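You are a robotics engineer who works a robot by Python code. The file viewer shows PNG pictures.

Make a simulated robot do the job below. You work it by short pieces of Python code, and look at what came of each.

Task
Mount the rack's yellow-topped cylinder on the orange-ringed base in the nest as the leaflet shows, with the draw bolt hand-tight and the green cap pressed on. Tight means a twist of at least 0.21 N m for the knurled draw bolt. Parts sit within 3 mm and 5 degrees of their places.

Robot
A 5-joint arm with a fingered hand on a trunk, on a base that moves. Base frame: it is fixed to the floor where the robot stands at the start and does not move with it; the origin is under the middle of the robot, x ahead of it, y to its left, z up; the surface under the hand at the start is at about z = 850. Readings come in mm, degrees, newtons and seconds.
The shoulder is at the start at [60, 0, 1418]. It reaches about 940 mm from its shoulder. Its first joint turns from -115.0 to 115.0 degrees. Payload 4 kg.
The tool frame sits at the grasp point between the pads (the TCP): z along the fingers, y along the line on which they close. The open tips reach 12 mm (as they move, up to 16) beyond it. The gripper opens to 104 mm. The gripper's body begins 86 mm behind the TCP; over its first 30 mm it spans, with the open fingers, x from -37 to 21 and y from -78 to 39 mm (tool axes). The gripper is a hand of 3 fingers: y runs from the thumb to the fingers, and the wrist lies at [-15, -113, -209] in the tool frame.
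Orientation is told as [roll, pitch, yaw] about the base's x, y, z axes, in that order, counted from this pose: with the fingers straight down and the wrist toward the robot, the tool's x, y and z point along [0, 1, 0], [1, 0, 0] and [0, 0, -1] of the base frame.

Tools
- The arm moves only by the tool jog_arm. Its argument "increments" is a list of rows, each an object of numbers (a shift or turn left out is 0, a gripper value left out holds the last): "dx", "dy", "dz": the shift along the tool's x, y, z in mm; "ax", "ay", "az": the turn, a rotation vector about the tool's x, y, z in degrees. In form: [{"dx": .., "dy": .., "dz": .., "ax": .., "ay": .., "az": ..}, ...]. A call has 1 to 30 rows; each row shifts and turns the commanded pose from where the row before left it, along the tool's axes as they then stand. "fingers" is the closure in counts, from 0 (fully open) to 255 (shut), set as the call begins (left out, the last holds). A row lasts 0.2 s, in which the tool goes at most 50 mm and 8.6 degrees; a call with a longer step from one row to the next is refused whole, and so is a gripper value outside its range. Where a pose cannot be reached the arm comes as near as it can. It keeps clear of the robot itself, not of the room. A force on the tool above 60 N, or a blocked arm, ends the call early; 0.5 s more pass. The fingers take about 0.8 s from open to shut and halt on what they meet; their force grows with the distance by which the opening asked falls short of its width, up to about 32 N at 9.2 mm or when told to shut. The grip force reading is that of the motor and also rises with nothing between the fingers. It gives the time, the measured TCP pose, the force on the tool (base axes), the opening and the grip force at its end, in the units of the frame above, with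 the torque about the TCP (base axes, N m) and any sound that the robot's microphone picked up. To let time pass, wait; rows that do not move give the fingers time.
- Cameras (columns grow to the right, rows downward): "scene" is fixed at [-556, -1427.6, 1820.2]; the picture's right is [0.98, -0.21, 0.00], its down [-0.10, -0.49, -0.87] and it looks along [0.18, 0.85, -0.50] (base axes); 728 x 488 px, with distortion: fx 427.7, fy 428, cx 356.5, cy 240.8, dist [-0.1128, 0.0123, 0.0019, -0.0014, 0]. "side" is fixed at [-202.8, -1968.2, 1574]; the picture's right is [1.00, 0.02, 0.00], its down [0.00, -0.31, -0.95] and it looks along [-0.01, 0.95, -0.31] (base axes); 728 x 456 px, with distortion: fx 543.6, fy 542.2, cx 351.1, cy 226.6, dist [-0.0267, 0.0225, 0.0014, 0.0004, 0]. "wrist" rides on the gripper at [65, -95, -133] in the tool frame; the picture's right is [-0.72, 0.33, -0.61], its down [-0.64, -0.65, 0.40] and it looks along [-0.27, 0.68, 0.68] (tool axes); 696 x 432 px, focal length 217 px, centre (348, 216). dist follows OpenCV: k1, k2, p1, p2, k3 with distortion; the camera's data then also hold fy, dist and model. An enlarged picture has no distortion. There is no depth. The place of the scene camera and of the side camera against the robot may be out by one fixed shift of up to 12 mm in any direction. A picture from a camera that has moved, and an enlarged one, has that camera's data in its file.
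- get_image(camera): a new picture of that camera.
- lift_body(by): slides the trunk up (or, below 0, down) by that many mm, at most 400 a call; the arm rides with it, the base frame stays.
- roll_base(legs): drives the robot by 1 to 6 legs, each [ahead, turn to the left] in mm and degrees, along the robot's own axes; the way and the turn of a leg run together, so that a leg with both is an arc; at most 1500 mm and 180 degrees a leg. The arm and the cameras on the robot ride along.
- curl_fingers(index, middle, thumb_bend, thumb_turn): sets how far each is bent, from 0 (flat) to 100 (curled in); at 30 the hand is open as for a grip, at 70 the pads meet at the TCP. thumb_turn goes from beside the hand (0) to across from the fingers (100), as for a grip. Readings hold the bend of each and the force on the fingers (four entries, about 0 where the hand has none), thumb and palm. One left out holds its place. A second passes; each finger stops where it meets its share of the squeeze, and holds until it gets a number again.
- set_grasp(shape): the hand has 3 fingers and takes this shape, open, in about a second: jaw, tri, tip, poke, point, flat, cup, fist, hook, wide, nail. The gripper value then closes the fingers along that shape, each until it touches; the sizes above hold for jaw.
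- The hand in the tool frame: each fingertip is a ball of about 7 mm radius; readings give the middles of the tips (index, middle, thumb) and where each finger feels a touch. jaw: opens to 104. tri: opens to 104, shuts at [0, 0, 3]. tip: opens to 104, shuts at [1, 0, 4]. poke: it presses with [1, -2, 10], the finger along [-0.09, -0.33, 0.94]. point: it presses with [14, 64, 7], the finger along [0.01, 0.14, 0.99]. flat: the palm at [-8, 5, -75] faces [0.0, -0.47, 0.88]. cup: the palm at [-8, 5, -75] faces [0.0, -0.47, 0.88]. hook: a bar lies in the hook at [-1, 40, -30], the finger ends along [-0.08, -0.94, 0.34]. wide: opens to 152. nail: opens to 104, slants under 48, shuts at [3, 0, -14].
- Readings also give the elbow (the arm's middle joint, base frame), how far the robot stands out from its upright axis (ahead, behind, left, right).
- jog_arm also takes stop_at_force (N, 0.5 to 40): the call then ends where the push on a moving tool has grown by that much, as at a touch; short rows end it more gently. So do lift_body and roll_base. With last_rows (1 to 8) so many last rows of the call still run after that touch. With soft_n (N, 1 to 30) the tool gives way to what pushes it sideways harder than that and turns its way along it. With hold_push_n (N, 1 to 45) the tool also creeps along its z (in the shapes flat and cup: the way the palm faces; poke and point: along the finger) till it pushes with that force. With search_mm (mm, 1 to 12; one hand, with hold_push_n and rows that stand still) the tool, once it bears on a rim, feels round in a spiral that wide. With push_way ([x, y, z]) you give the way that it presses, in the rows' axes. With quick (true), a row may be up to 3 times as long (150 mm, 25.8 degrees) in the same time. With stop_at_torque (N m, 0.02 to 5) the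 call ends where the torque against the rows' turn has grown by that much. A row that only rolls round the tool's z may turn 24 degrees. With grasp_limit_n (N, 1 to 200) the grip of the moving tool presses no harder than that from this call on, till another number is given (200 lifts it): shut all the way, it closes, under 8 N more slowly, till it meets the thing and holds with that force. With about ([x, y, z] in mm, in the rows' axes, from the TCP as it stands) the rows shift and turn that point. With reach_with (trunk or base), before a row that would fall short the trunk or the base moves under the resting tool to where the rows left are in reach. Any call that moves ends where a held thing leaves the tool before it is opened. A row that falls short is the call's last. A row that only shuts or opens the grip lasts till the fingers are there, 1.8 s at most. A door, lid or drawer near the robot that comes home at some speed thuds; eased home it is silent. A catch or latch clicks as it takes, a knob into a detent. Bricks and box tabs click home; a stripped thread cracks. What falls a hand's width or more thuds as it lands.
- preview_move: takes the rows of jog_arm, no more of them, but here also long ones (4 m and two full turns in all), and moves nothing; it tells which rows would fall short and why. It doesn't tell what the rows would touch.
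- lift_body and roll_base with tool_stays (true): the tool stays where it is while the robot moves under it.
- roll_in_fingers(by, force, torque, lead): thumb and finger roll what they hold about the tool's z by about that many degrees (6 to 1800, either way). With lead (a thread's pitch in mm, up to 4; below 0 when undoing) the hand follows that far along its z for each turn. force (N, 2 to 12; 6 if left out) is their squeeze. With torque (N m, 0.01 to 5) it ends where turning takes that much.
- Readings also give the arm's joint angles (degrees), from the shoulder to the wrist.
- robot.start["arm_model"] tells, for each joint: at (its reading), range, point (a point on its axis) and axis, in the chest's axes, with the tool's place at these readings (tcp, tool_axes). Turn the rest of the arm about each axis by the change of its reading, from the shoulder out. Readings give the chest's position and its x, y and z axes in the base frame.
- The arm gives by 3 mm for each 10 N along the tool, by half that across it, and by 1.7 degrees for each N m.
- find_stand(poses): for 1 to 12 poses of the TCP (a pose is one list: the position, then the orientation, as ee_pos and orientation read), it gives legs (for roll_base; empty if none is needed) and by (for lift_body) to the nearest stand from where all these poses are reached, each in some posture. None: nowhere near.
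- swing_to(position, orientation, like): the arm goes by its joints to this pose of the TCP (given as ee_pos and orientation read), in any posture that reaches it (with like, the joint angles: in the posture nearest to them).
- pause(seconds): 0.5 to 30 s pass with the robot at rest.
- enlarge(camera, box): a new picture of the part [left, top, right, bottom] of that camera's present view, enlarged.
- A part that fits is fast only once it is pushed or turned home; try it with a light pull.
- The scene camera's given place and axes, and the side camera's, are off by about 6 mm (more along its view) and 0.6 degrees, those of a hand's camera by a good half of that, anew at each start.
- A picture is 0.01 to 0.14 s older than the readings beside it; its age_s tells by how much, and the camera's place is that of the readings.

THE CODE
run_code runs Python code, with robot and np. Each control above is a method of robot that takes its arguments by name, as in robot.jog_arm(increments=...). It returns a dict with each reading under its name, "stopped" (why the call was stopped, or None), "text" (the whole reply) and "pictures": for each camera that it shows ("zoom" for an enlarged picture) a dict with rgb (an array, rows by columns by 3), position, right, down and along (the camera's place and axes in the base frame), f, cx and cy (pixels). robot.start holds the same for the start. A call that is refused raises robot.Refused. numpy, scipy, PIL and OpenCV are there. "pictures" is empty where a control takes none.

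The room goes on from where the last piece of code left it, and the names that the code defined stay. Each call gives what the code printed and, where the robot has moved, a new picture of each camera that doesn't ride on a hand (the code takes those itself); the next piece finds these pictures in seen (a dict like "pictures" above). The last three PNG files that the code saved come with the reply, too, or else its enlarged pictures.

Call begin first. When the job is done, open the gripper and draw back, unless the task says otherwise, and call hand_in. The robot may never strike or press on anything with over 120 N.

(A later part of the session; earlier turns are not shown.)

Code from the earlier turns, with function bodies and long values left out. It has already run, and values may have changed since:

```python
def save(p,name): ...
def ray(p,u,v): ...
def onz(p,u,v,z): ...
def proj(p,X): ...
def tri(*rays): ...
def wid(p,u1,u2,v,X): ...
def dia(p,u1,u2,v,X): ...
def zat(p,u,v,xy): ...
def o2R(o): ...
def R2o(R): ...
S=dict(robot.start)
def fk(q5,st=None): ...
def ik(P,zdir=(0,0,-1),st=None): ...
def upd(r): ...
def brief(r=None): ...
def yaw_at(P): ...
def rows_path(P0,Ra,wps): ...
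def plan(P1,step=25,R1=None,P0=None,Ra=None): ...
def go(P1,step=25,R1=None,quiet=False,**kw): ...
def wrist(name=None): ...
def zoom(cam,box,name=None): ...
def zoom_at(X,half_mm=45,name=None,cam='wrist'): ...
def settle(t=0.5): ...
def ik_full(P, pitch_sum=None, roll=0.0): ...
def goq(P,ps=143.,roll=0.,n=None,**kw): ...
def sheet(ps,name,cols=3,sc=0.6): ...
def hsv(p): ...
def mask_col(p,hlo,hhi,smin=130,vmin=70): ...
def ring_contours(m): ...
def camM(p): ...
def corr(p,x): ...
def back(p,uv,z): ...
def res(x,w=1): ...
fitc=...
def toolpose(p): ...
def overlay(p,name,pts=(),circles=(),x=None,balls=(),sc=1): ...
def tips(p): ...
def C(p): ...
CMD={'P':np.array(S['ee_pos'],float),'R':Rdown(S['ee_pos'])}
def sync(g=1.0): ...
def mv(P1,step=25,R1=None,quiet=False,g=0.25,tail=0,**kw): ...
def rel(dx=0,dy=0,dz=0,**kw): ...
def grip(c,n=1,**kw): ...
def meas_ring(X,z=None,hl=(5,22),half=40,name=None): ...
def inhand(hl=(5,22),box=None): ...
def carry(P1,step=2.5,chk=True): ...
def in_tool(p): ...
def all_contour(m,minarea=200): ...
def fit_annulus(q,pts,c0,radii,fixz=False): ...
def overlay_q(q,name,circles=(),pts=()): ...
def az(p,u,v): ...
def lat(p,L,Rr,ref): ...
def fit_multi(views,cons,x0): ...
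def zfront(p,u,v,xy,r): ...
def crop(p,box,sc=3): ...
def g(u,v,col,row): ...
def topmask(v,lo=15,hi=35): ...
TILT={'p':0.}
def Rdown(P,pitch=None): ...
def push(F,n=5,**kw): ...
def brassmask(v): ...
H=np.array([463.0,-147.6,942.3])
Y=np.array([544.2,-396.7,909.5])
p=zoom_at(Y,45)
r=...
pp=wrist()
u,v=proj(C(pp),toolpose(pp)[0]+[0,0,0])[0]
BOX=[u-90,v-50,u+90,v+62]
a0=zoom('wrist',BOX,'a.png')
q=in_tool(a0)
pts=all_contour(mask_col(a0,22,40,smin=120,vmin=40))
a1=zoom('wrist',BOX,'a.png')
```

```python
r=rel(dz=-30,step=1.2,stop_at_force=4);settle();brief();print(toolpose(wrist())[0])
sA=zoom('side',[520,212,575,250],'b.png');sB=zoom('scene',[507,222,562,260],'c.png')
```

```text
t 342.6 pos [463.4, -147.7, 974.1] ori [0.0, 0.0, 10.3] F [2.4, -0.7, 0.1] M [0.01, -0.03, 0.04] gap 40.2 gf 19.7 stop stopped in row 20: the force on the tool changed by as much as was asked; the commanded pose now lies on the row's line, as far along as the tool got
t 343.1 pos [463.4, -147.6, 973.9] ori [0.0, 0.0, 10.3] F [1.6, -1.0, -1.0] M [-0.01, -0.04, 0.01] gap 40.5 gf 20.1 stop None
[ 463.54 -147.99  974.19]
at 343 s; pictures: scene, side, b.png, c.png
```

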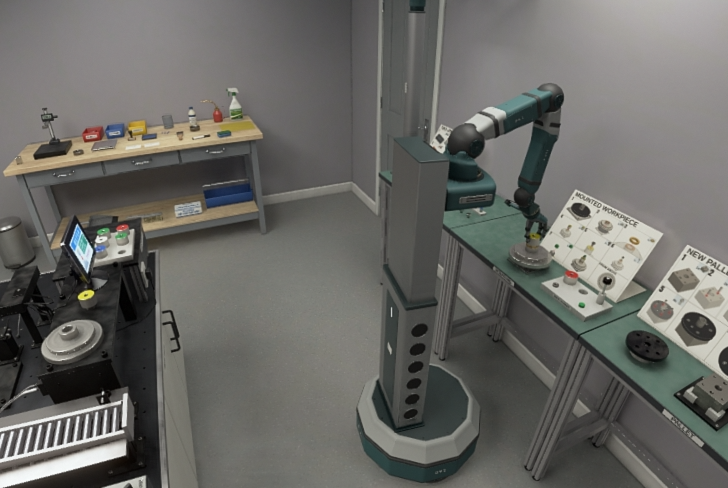

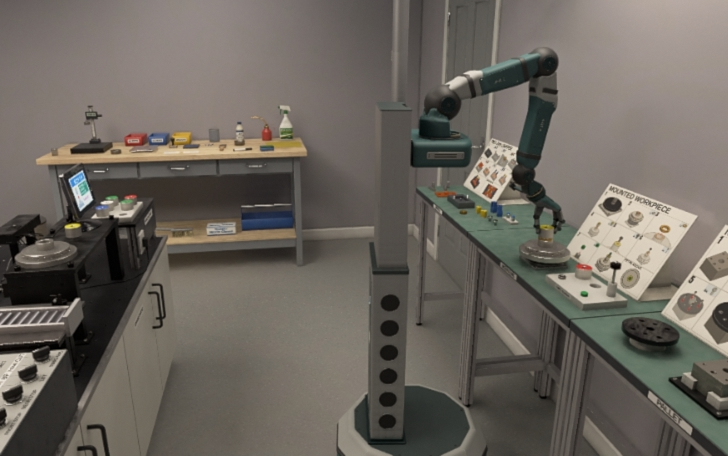

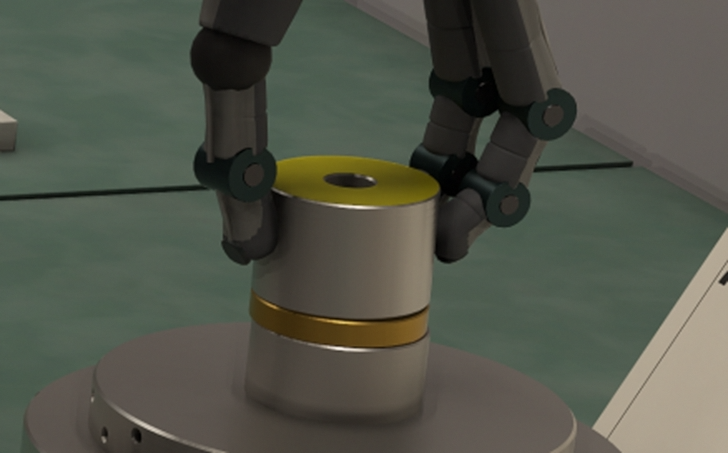

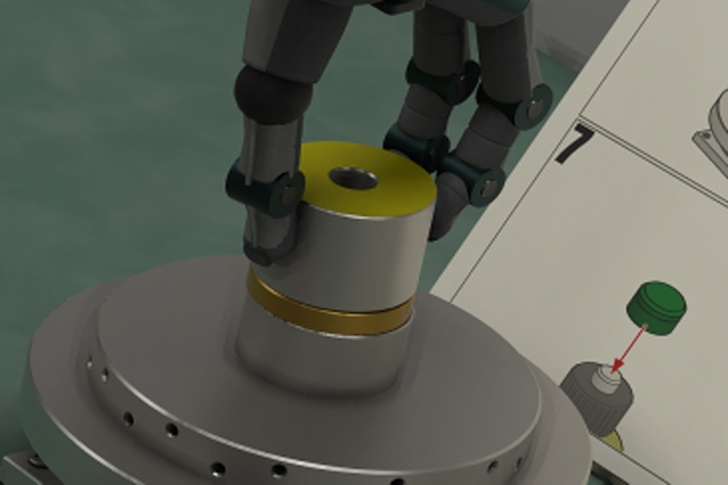

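```python
rel(dx=0.3,dz=-1.5,tail=2)
grip(80,n=3)
sync(1);CMD['R']=Rdown(CMD['P'])
rel(dz=45,step=10,quiet=True)
YV=[];YT=np.array([H[0],H[1],985.])
for P in([500,-200,1050],[480,-210,1035],[520,-185,1060],[470,-190,1050]):
    mv(P,quiet=True);settle();YV.append(zoom_at(YT,32))
cons=[ring_contours(mask_col(v,24,40,smin=120)) for v in YV]
x,e=fit_multi(YV,cons,np.r_[YT,24.3,7.5]);print(x,e)
for v,c in zip(YV,cons): print(fitc(back(C(v),c[0]+.5,985)),fit_annulus(C(v),np.r_[c[0],c[1]]+.5,YT,[24.3,7.53]))
sheet(YV,'a.png',cols=2,sc=0.8)
sA=zoom('side',[520,212,575,250],'b.png')
```

```text
t 343.7 pos [464.4, -146.7, 974.5] ori [0.1, -0.1, 10.2] F [3.4, 0.1, 0.7] M [0.05, 0.01, -0.02] gap 40.5 gf 19.9 stop None
t 345.7 pos [464.5, -146.8, 974.7] ori [0.1, 0.0, 10.3] F [0.9, -0.3, -1.3] M [0.01, -0.04, -0.01] gap 72.5 gf 0.2 stop None
  tips [[9.0, 43.2, 3.7], [-8.3, 43.3, 3.8], [0.4, -44.1, 3.5]] ff [0.1, 0.1, 0.0, 0.0, 0.0, 0.1] touch None
[ 461.81 -148.2   987.24   24.25    7.59] 0.673777571973632
[ 462.07 -147.94   24.42] (array([ 461.75, -147.9 ,  986.06]), 1.0)
[ 463.4  -149.13   24.55] (array([ 462.56, -149.13,  987.  ]), 1.0)
[ 462.12 -147.33   24.48] (array([ 461.78, -147.18,  986.64]), 1.0)
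[ 462.69 -149.32   24.62] (array([ 461.48, -149.13,  987.67]), 1.0)
at 353 s; pictures: scene, side, a.png, b.png
```

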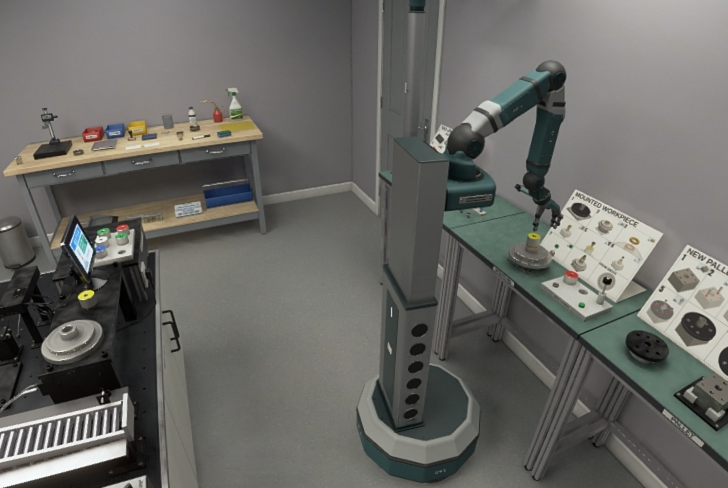

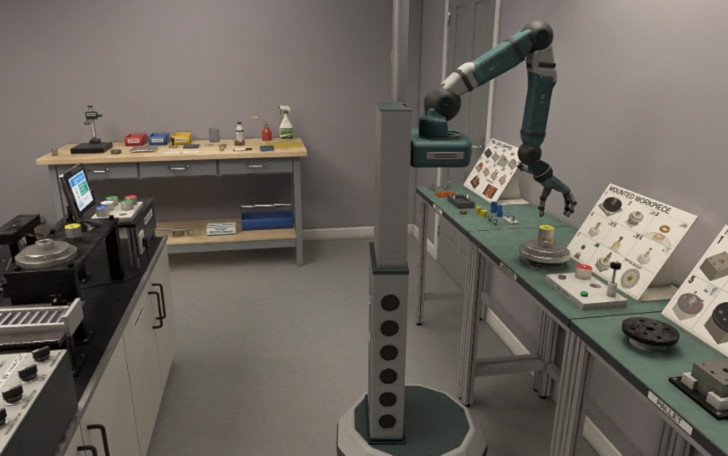

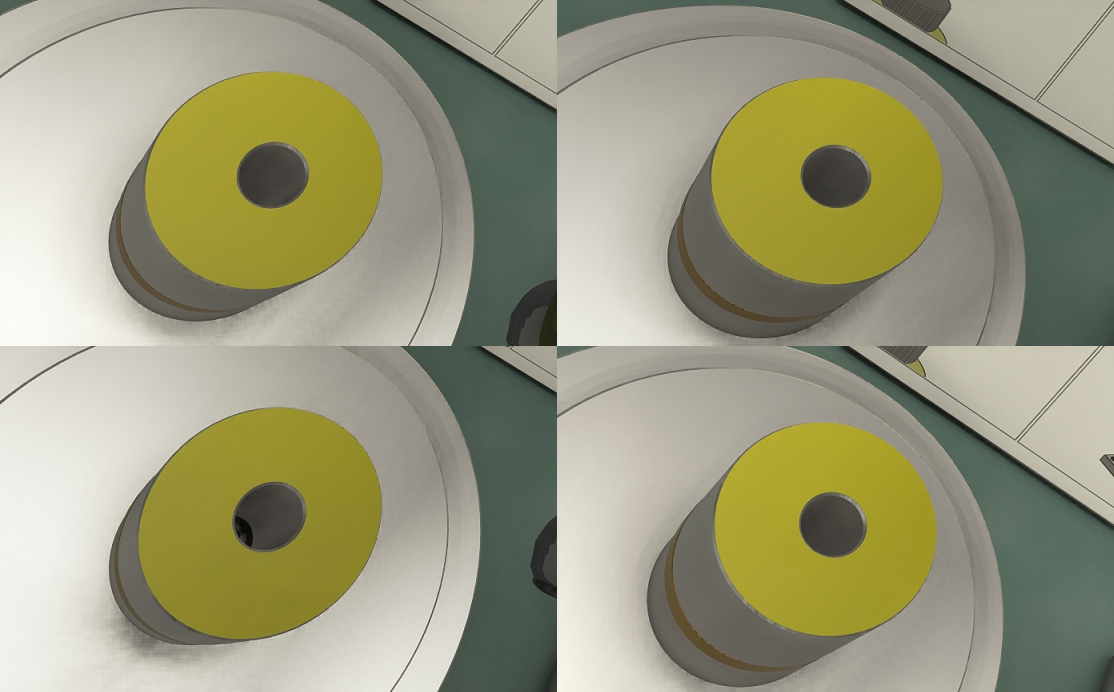

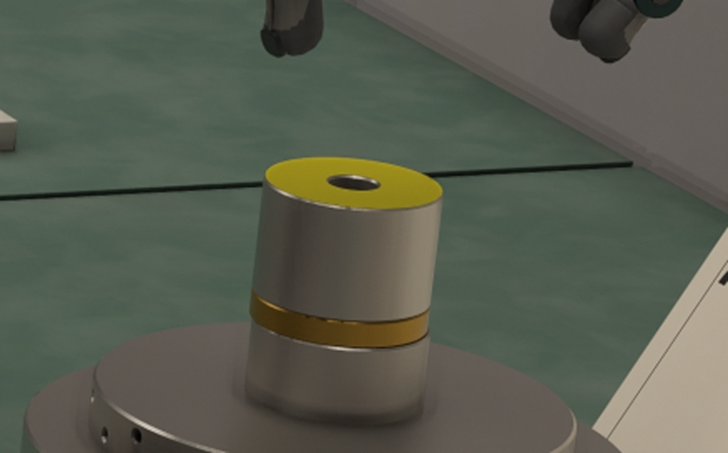

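```python
mv([425,-235,1070],quiet=True)
r=upd(robot.roll_base(legs=[[0,89],[225,0],[0,-90]]));brief()
settle(1);brief();print(S['chest position'],S['robot x, y, heading'])
sync(1);CMD['R']=Rdown(CMD['P'])
YV=[]
for P in([440,-100,1070],[470,-205,1050],[445,-200,1040],[450,-220,1060]):
    mv(P,quiet=True);settle()
    if P[1]<-150: YV.append(zoom_at(YT,32))
cons=[ring_contours(mask_col(v,24,40,smin=120)) for v in YV]
for v,c in zip(YV,cons): print(fitc(back(C(v),c[0]+.5,986)),fit_annulus(C(v),np.r_[c[0],c[1]]+.5,YT,[24.3,7.53]))
BV=[];BU=np.array([461.5,-338.6,882.])
for P in([440,-330,1040],[430,-390,960],[440,-410,975],[415,-370,945]):
    mv(P,quiet=True);settle()
    if P[1]<-350: BV.append(zoom_at(BU,20))
sheet([overlay_q(C(v),None,[(BU,11.5),(BU,5.5)],[BU]) for v in BV],'a.png',cols=2,sc=1)
```

```text
t 363.4 pos [420.8, -15.7, 1067.5] ori [0.0, -0.3, -4.1] F [-0.7, 0.1, 0.6] M [0.01, 0.01, 0.02] gap 72.5 gf 0.2 stop None
t 364.4 pos [420.7, -15.4, 1067.5] ori [0.0, -0.3, -4.0] F [-0.4, -0.4, 1.1] M [0.01, 0.0, -0.02] gap 72.5 gf 0.1 stop None
[0.6, -5.0, 1418.3] [4.3, -4.5, -0.5]
[ 462.85 -148.44   24.39] (array([ 462.68, -148.29,  986.77]), 1.0)
[ 463.76 -147.61   24.41] (array([ 463.42, -147.38,  986.95]), 1.0)
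[ 463.02 -148.08   24.32] (array([ 462.95, -148.05,  986.25]), 1.0)
at 378 s; pictures: scene, side, a.png
```

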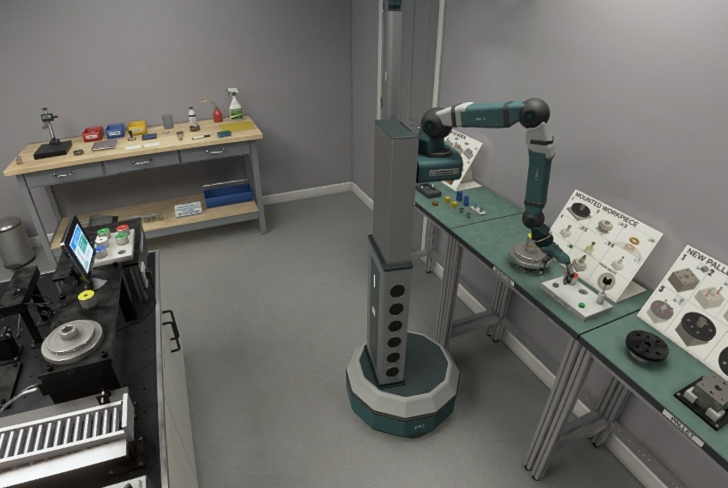

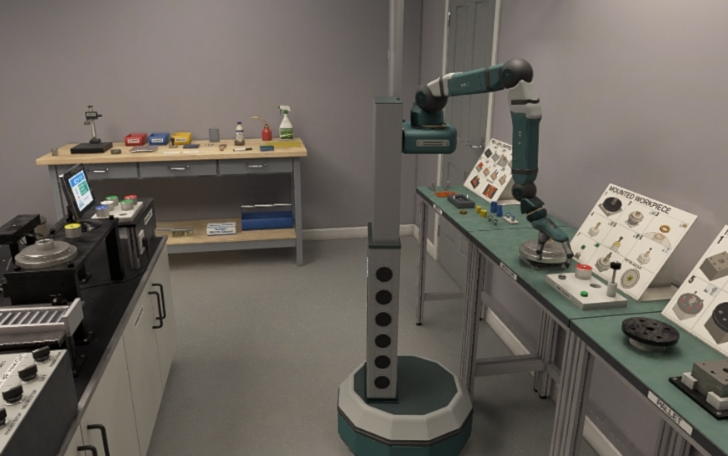

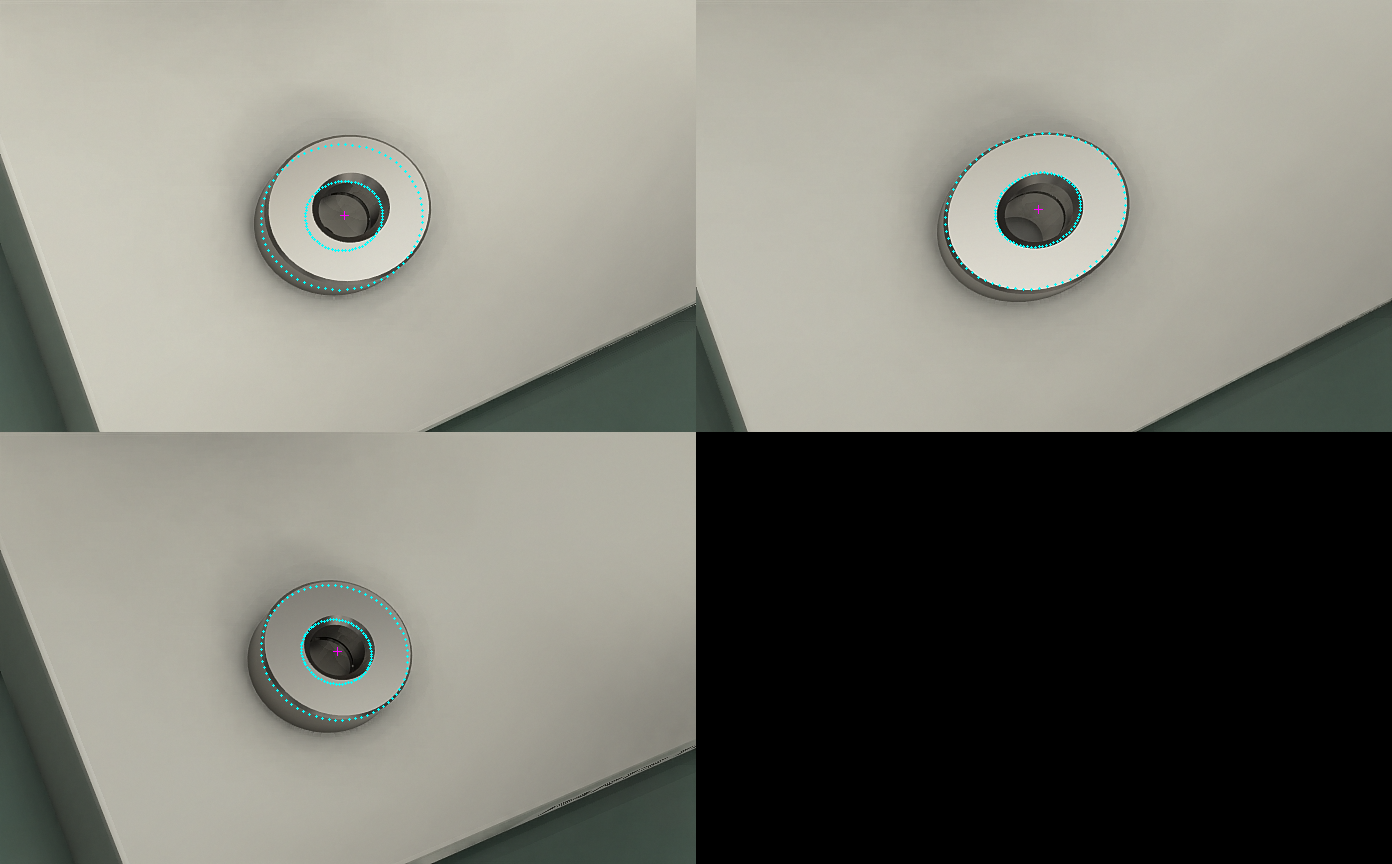

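```python
YT=np.array([463.1,-148.0,986.2])
pp=[onz(C(v),*uv,882) for v,uv in zip(BV,[(351,207),(343,210),(339.5,216)])];print(pp);BU=np.mean(pp,0)
mv([430,-370,965],quiet=True)
upd(robot.set_grasp(shape='nail'))
grip(170,n=5,grasp_limit_n=200);settle(1);print(S['finger_gap'],S['fingertips'])
def tcp_for(X,off,z):
    R=Rdown(X);P=np.array(X,float)-R@np.array([off[0],off[1],0]);P[2]=z;return P
t=np.array(S['fingertips']);off=(t[0]+t[2])/2;print(off)
mv(tcp_for(BU,[2,0],920),quiet=True);mv(tcp_for(BU,[2,0],884),step=6,stop_at_force=4);settle()
p=zoom_at(BU,35);overlay(p,'a.png',pts=[BU]+tips(p),circles=[(BU,11.5),(BU,5.5)]);print(toolpose(p)[0])
zoom('side',[545,255,605,298],'b.png');
```

```text
[array([ 462.72, -339.71,  882.  ]), array([ 461.44, -338.61,  882.  ]), array([ 462.08, -339.1 ,  882.  ])]
t 382.0 pos [429.9, -370.8, 965.7] ori [0.1, 0.0, -46.6] F [0.2, 0.0, 0.3] M [0.0, 0.01, 0.0] gap 35.3 gf 0.0 stop None
  tips [[1.6, 24.7, -13.5], [-9.4, -3.1, -48.2], [1.6, -25.1, -15.1]] ff [0.0, 0.0, 0.0, 0.0, 0.1, 0.1] touch None
35.3 [[1.6, 24.7, -13.5], [-9.4, -3.1, -48.2], [1.6, -25.1, -15.1]]
[  1.6  -0.2 -14.3]
t 386.0 pos [462.0, -341.0, 883.7] ori [-0.1, 0.0, -41.8] F [0.8, -0.3, -0.9] M [0.02, -0.02, 0.02] gap 35.3 gf 0.0 stop None
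[ 462.91 -341.51  883.69]
at 386 s; pictures: scene, side, a.png, b.png
```

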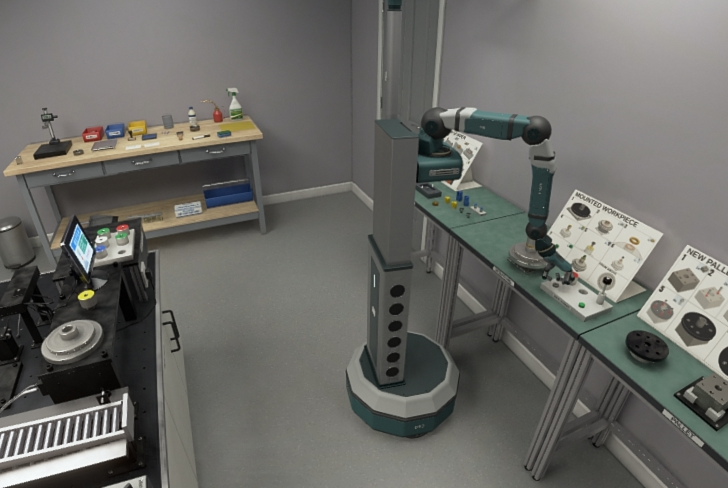

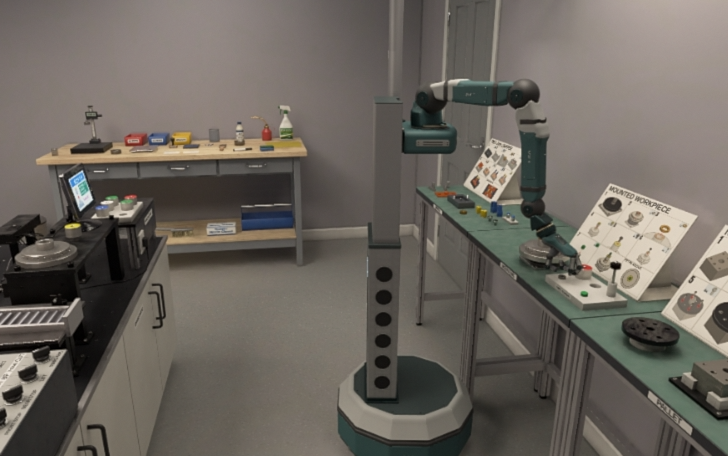

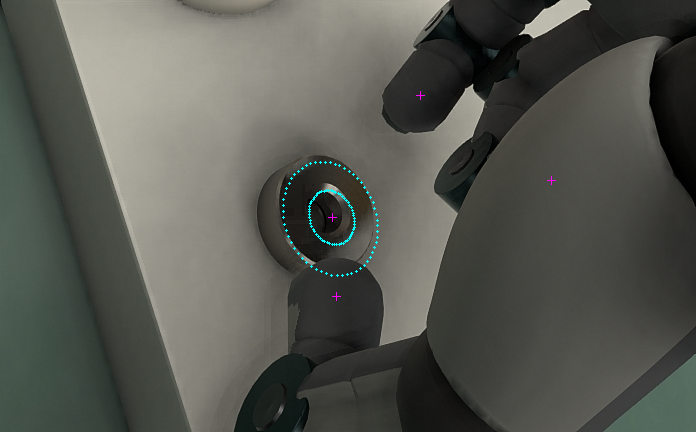

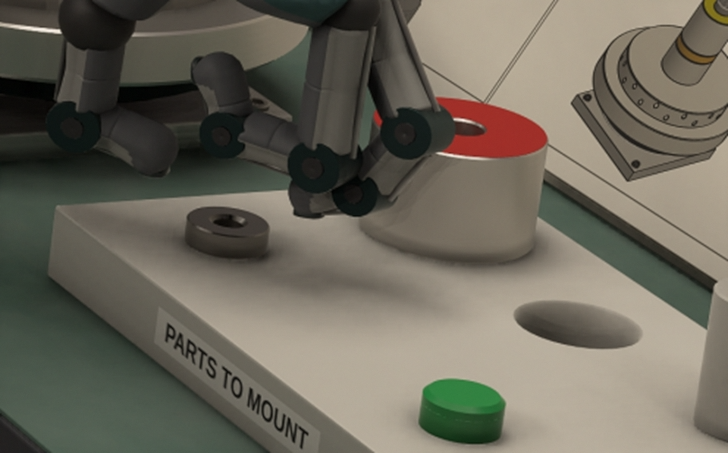

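```python
r=rel(dx=-0.3,dy=0.5,dz=-20,step=1.5,stop_at_force=3);print(r['fingertips'],r['finger forces'],r.get('touch'))
push(3,5)
r=grip(255,n=8,grasp_limit_n=5,hold_push_n=3)
push(3,5)
p=zoom_at(BU,30);overlay(p,'a.png',pts=[BU]+tips(p),circles=[(BU,11.5),(BU,5.5)]);print(toolpose(p)[0])
zoom('side',[545,262,590,292],'b.png');
```

```text
t 390.0 pos [461.1, -340.4, 867.4] ori [-0.1, -0.1, -41.8] F [0.9, 0.0, 2.6] M [0.01, -0.04, -0.03] gap 34.4 gf 0.0 stop stopped in row 14: the force on the tool changed by as much as was asked; the commanded pose now lies on the row's line, as far along as the tool got
[[1.8, 24.3, -14.4], [-9.4, -3.1, -48.2], [1.6, -25.1, -15.1]] [2.2, 0.1, 0.1, 0.0, 0.0, 0.0] [[4.7, 19.4, -6.6], None, None]
t 391.1 pos [461.1, -340.2, 867.3] ori [0.1, -0.2, -41.7] F [0.0, -0.7, 3.3] M [-0.06, -0.05, -0.01] gap 34.8 gf 0.0 stop None
  tips [[1.8, 24.3, -14.4], [-9.4, -3.1, -48.2], [1.6, -25.1, -15.1]] [3.7, 0.0, 0.0, 0.0, 0.0, 0.0] [[5.2, 21.1, -6.4], None, None]
t 394.1 pos [461.4, -340.0, 867.6] ori [0.1, -0.1, -41.7] F [-0.7, -1.6, 3.5] M [0.0, -0.02, 0.0] gap 19.3 gf 5.5 stop None
  tips [[3.0, 17.0, -14.1], [-8.8, -2.4, -56.7], [1.6, -18.5, -14.8]] ff [9.2, 0.0, 0.0, 0.1, 5.2, 0.0] touch [[3.7, 13.1, -10.2], None, [3.0, -12.2, -15.4]]
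t 395.3 pos [461.4, -340.0, 867.6] ori [0.1, -0.1, -41.7] F [-0.8, -1.5, 3.4] M [-0.04, -0.05, 0.01] gap 19.3 gf 5.1 stop None
  tips [[3.0, 17.0, -14.1], [-8.8, -2.4, -56.7], [1.6, -18.5, -14.8]] [9.1, 0.0, 0.1, 0.0, 5.1, 0.0] [[2.6, 13.2, -10.2], None, [2.9, -12.2, -15.0]]
[ 462.13 -342.35  866.39]
at 395 s; pictures: scene, side, a.png, b.png
```

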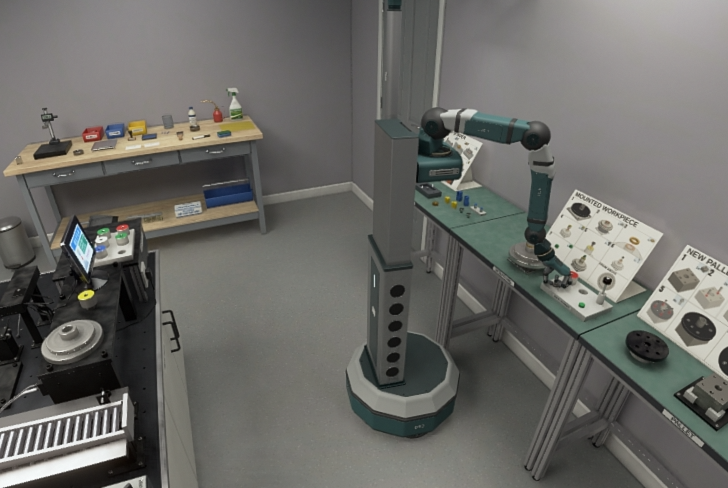

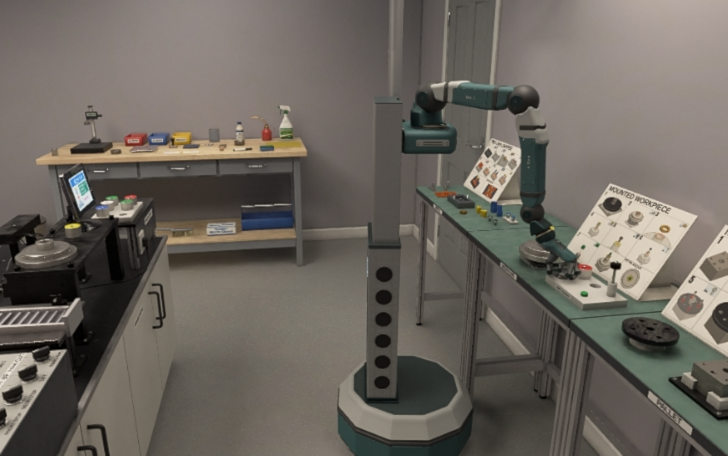

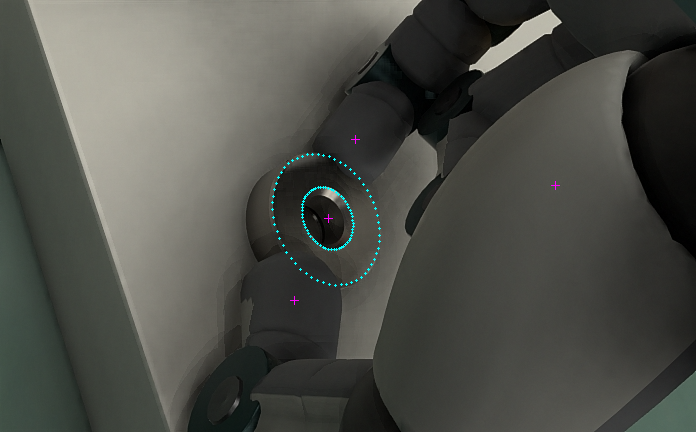

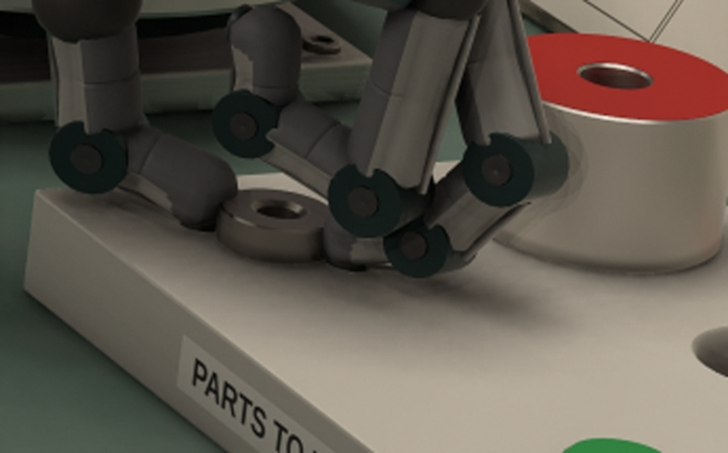

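```python
sync(1);CMD['R']=Rdown(CMD['P']);CMD['P'][2]-=1
r=rel(dz=8,step=1.5);print(S['fingertips'],S['finger forces'],S.get('touch'))
s1=zoom('side',[545,255,590,285])
if not r['stopped']: r=rel(dz=24,step=2.5,stop_at_force=4)
settle();brief();print(S['fingertips'],S['finger forces'],S.get('touch'))
s2=zoom('side',[545,255,590,285]);s3=zoom('scene',[540,262,585,292])
pp=wrist();u,v=proj(C(pp),toolpose(pp)[0]+[0,0,5])[0];BOX=[u-58,v-36,u+58,v+36]
a0=zoom('wrist',BOX)
sheet([s1,s2,s3,a0],'a.png',cols=2,sc=0.9)
```

```text
t 397.0 pos [461.6, -339.1, 874.8] ori [0.1, 0.0, -41.7] F [-0.1, 0.2, -0.6] M [0.02, -0.01, 0.0] gap 18.7 gf 5.0 stop None
[[2.4, 16.0, -13.9], [-8.8, -2.4, -56.7], [1.6, -18.5, -14.8]] [4.3, 0.0, 0.0, 0.0, 4.9, 0.1] [[0.5, 11.0, -9.5], None, [1.0, -11.7, -9.3]]
t 399.4 pos [460.7, -340.7, 896.3] ori [0.1, 0.0, -41.7] F [0.5, -1.1, -0.7] M [-0.01, 0.0, 0.01] gap 18.7 gf 5.1 stop None
t 399.9 pos [460.7, -340.7, 896.3] ori [0.1, 0.0, -41.7] F [0.1, 0.7, -0.9] M [-0.01, -0.01, 0.0] gap 18.4 gf 5.1 stop None
[[2.4, 16.0, -13.9], [-8.8, -2.4, -56.7], [1.6, -18.5, -14.8]] [5.2, 0.1, 0.0, 0.0, 5.6, 0.0] [[1.0, 10.4, -8.4], None, [1.0, -12.0, -9.4]]
at 400 s; pictures: scene, side, a.png
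```

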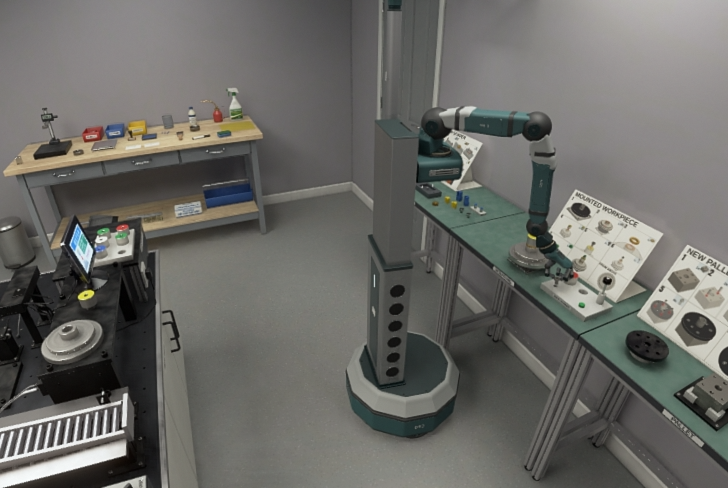

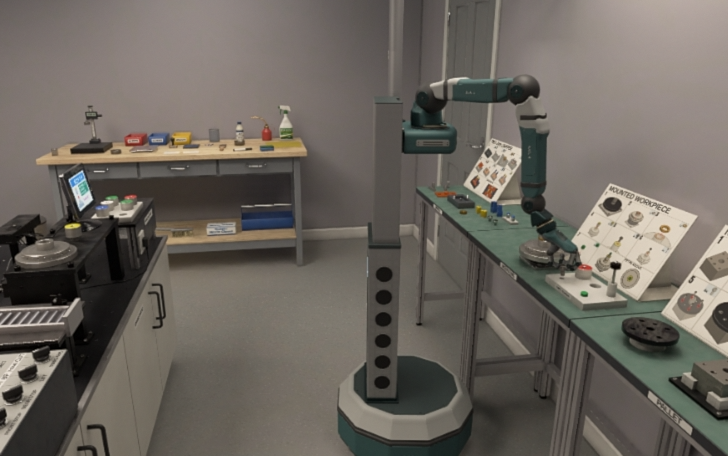

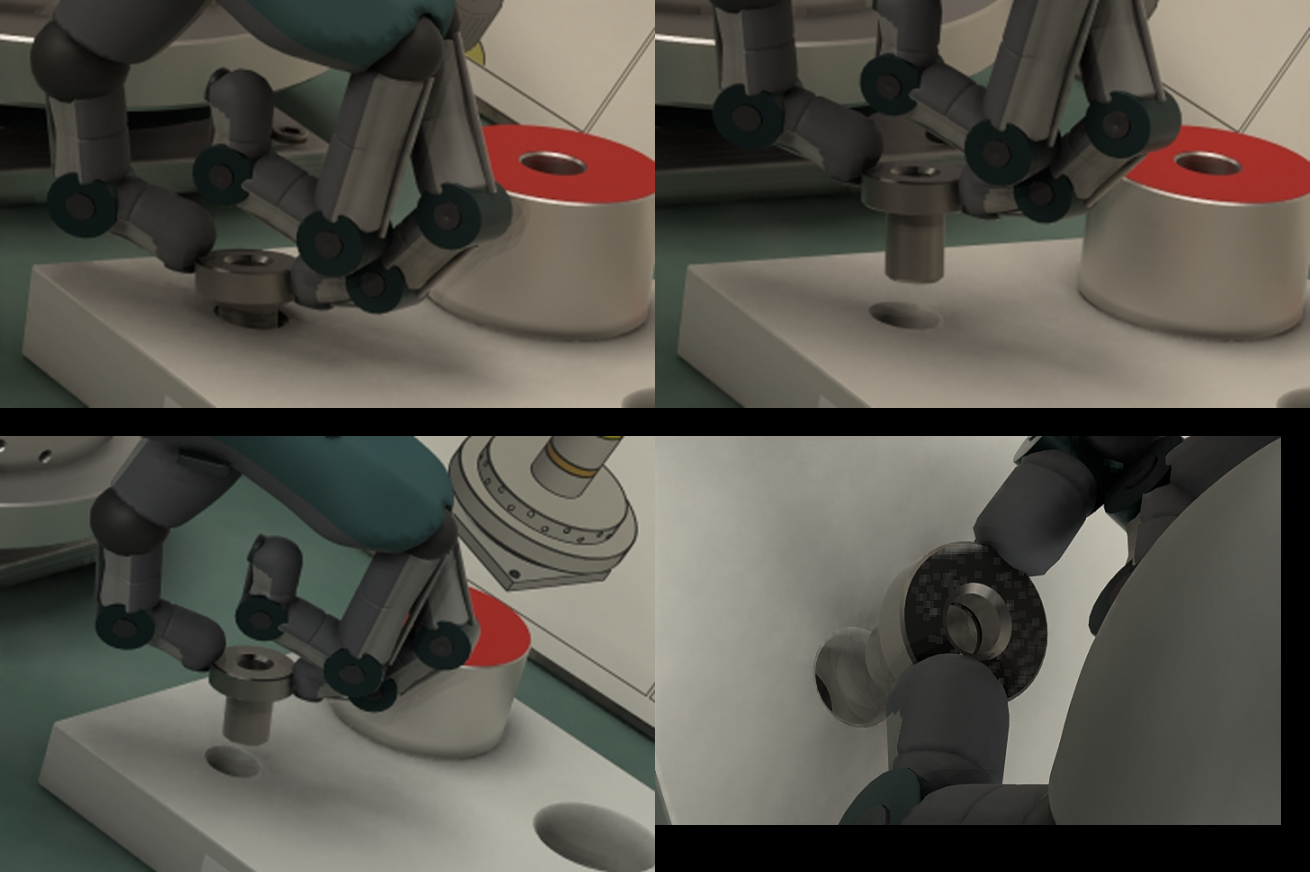

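```python
settle(3);a1=zoom('wrist',BOX)
print(np.abs(a1['rgb'][130:260,280:440].astype(float)-a0['rgb'][130:260,280:440]).mean(),S['finger_gap'],S.get('touch'))
mv([462,-330,940],step=4,g=0);a2=zoom('wrist',BOX)
if not S['stopped']: mv([463,-240,1012],step=5,g=0)
a3=zoom('wrist',BOX)
if not S['stopped']: mv(tcp_for(YT,[1.5,0],1012),step=5,g=0)
settle();brief();print(S['fingertips'],S['finger forces'],S.get('touch'))
a4=zoom('wrist',BOX);print(toolpose(a4)[0])
sheet([a1,a2,a3,a4],'a.png',cols=2,sc=0.8)
sA=zoom('side',[527,207,572,237],'b.png');sB=zoom('scene',[515,216,560,246],'c.png')
```

```text
17.497115384615384 17.5 [[-0.1, 9.9, -8.1], None, [2.2, -13.2, -8.3]]
t 405.5 pos [461.0, -330.3, 939.5] ori [0.2, -0.1, -41.1] F [-0.5, 0.2, -0.6] M [0.0, 0.0, 0.0] gap 17.8 gf 5.4 stop None
t 410.7 pos [460.9, -239.6, 1012.7] ori [0.0, -0.3, -32.4] F [-0.5, -0.7, 0.4] M [0.02, -0.01, 0.02] gap 17.3 gf 4.8 stop None
t 414.8 pos [461.1, -146.8, 1012.2] ori [0.1, -0.3, -22.0] F [0.0, 0.3, -0.1] M [-0.01, -0.01, -0.01] gap 17.7 gf 4.9 stop None
t 415.3 pos [461.4, -146.8, 1012.2] ori [0.1, -0.3, -22.0] F [0.3, -1.1, -0.8] M [-0.02, 0.01, 0.0] gap 17.7 gf 4.9 stop None
[[2.2, 15.9, -12.4], [-8.8, -2.4, -56.7], [1.9, -18.2, -15.0]] [4.0, 0.1, 0.0, 0.0, 4.4, 0.0] [[0.5, 10.6, -8.3], None, [1.4, -12.9, -8.3]]
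[ 462.49 -148.35 1010.44]
at 415 s; pictures: scene, side, a.png, b.png, c.png
```

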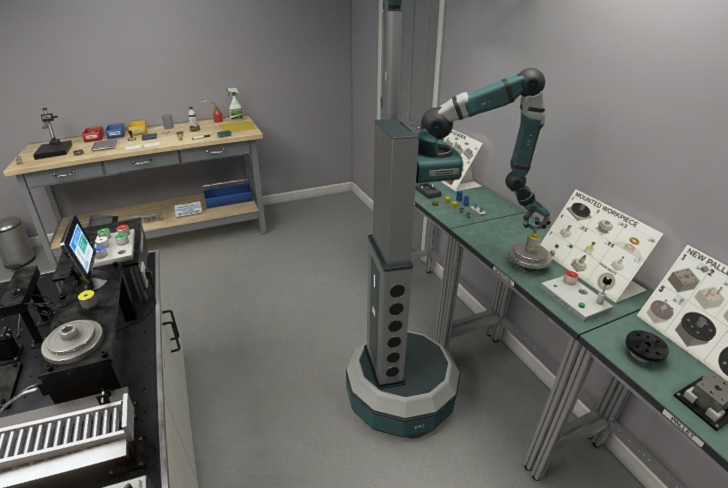

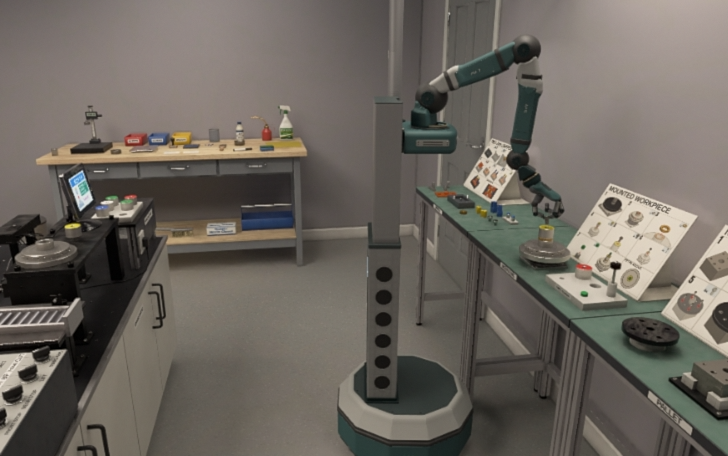

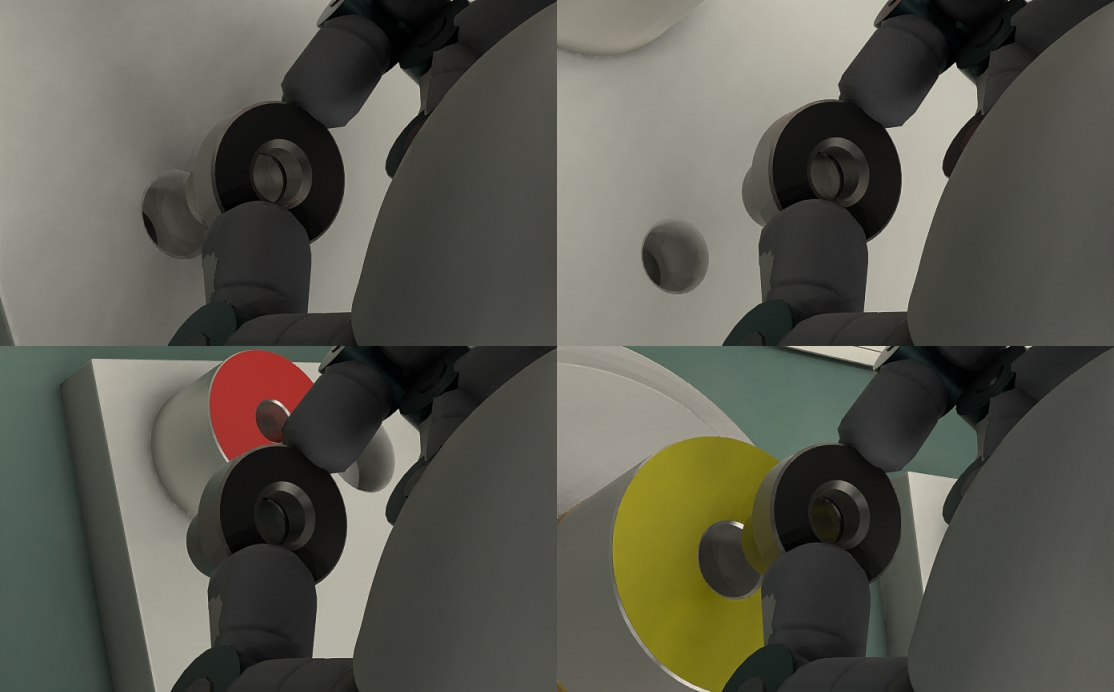

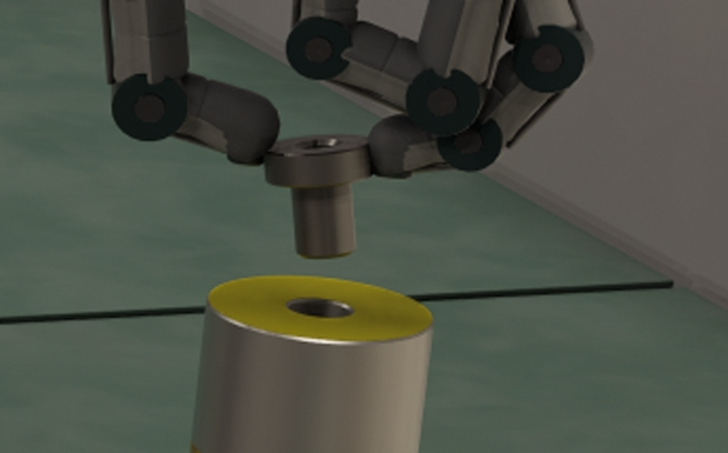

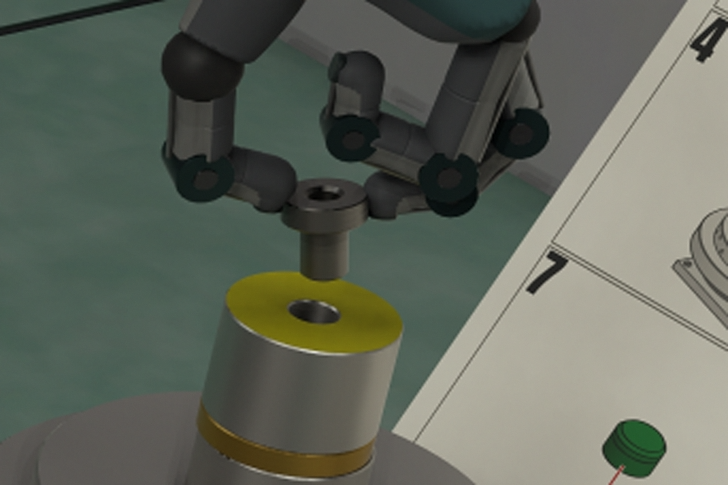

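```python
P=CMD['P'].copy()
R1=Rdown(P,9.0)
wps=[(P-[0,0,1.2*i],Rdown(P,9.0*i/6)) for i in range(1,7)]
r=upd(robot.jog_arm(increments=rows_path(P,CMD['R'],wps)));TILT['p']=9.0;CMD['P']=wps[-1][0];CMD['R']=wps[-1][1]
settle();brief();print(S['fingertips'],S['finger forces'],S.get('touch'))
a4=zoom('wrist',BOX,'a.png');print(toolpose(a4)[0])
sA=zoom('side',[532,212,562,232],'b.png');sB=zoom('scene',[520,222,550,242],'c.png')
```

```text
t 417.5 pos [461.0, -148.5, 1004.9] ori [0.0, 8.9, -21.9] F [-0.1, -0.2, -0.2] M [0.0, 0.03, -0.02] gap 17.7 gf 5.2 stop None
[[2.2, 15.9, -12.4], [-8.8, -2.4, -56.7], [1.9, -18.2, -15.0]] [4.1, 0.1, 0.0, 0.0, 4.2, 0.1] [[-0.1, 10.9, -8.9], None, [1.0, -13.0, -7.8]]
[ 461.44 -148.78 1004.95]
at 417 s; pictures: scene, side, a.png, b.png, c.png
```

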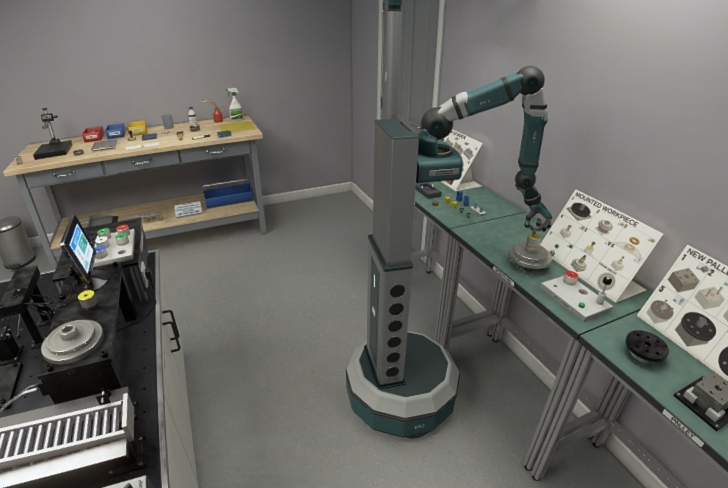

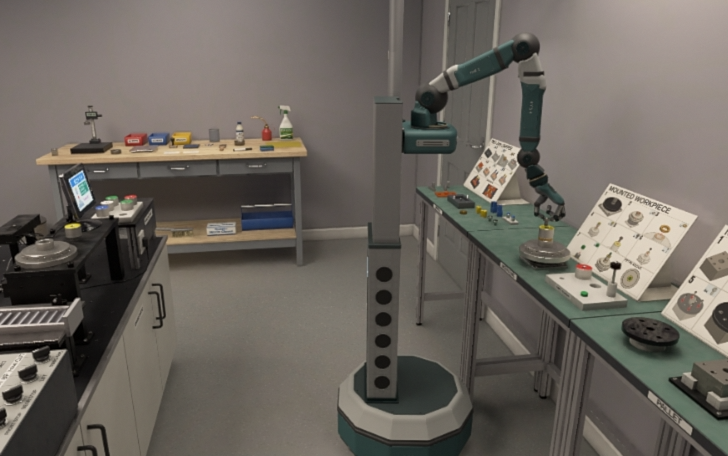

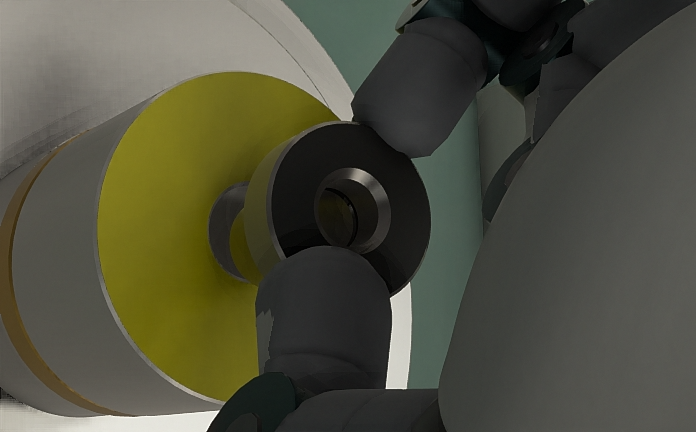

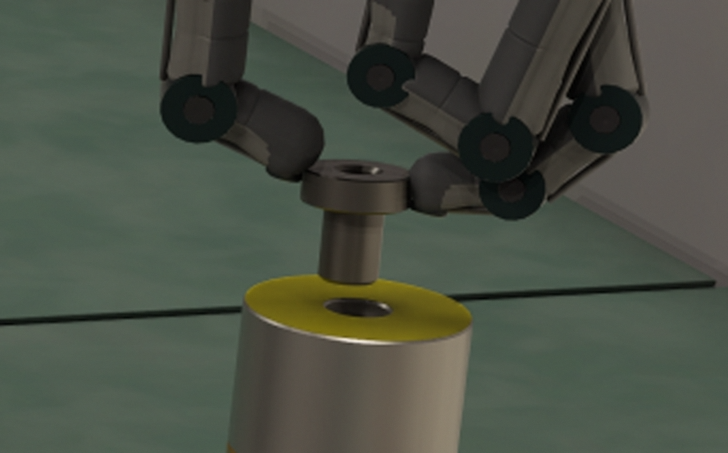

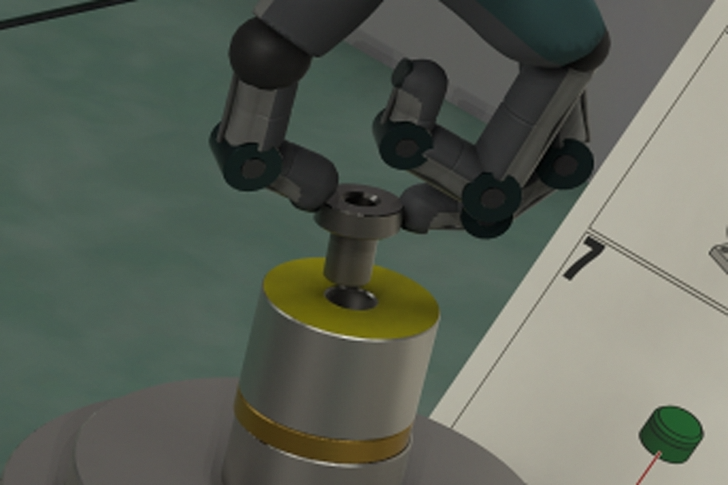

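```python
rel(dx=2.6,dy=-0.3);rel(dz=-4,step=1.5,stop_at_force=2);settle();brief()
a4=zoom('wrist',BOX,'a.png');print(toolpose(a4)[0])
sA=zoom('side',[532,212,562,232]);sB=zoom('scene',[520,222,550,242])
sheet([crop(sA,[260,150,460,350]),crop(sB,[260,150,460,350])],'b.png',cols=2,sc=1)
```

```text
t 418.1 pos [464.3, -149.6, 1006.6] ori [0.1, 8.9, -21.9] F [-0.3, -0.6, 0.4] M [-0.01, 0.03, 0.01] gap 17.7 gf 4.6 stop None
t 419.0 pos [463.2, -150.7, 1001.6] ori [0.1, 8.9, -21.9] F [-0.4, -0.7, -0.4] M [-0.03, -0.01, 0.0] gap 17.7 gf 4.7 stop None
t 419.5 pos [463.3, -150.7, 1001.7] ori [0.1, 8.9, -21.9] F [-0.4, -0.2, 0.2] M [0.0, 0.01, -0.01] gap 17.7 gf 4.9 stop None
[ 462.92 -149.26 1001.43]
at 419 s; pictures: scene, side, a.png, b.png
```

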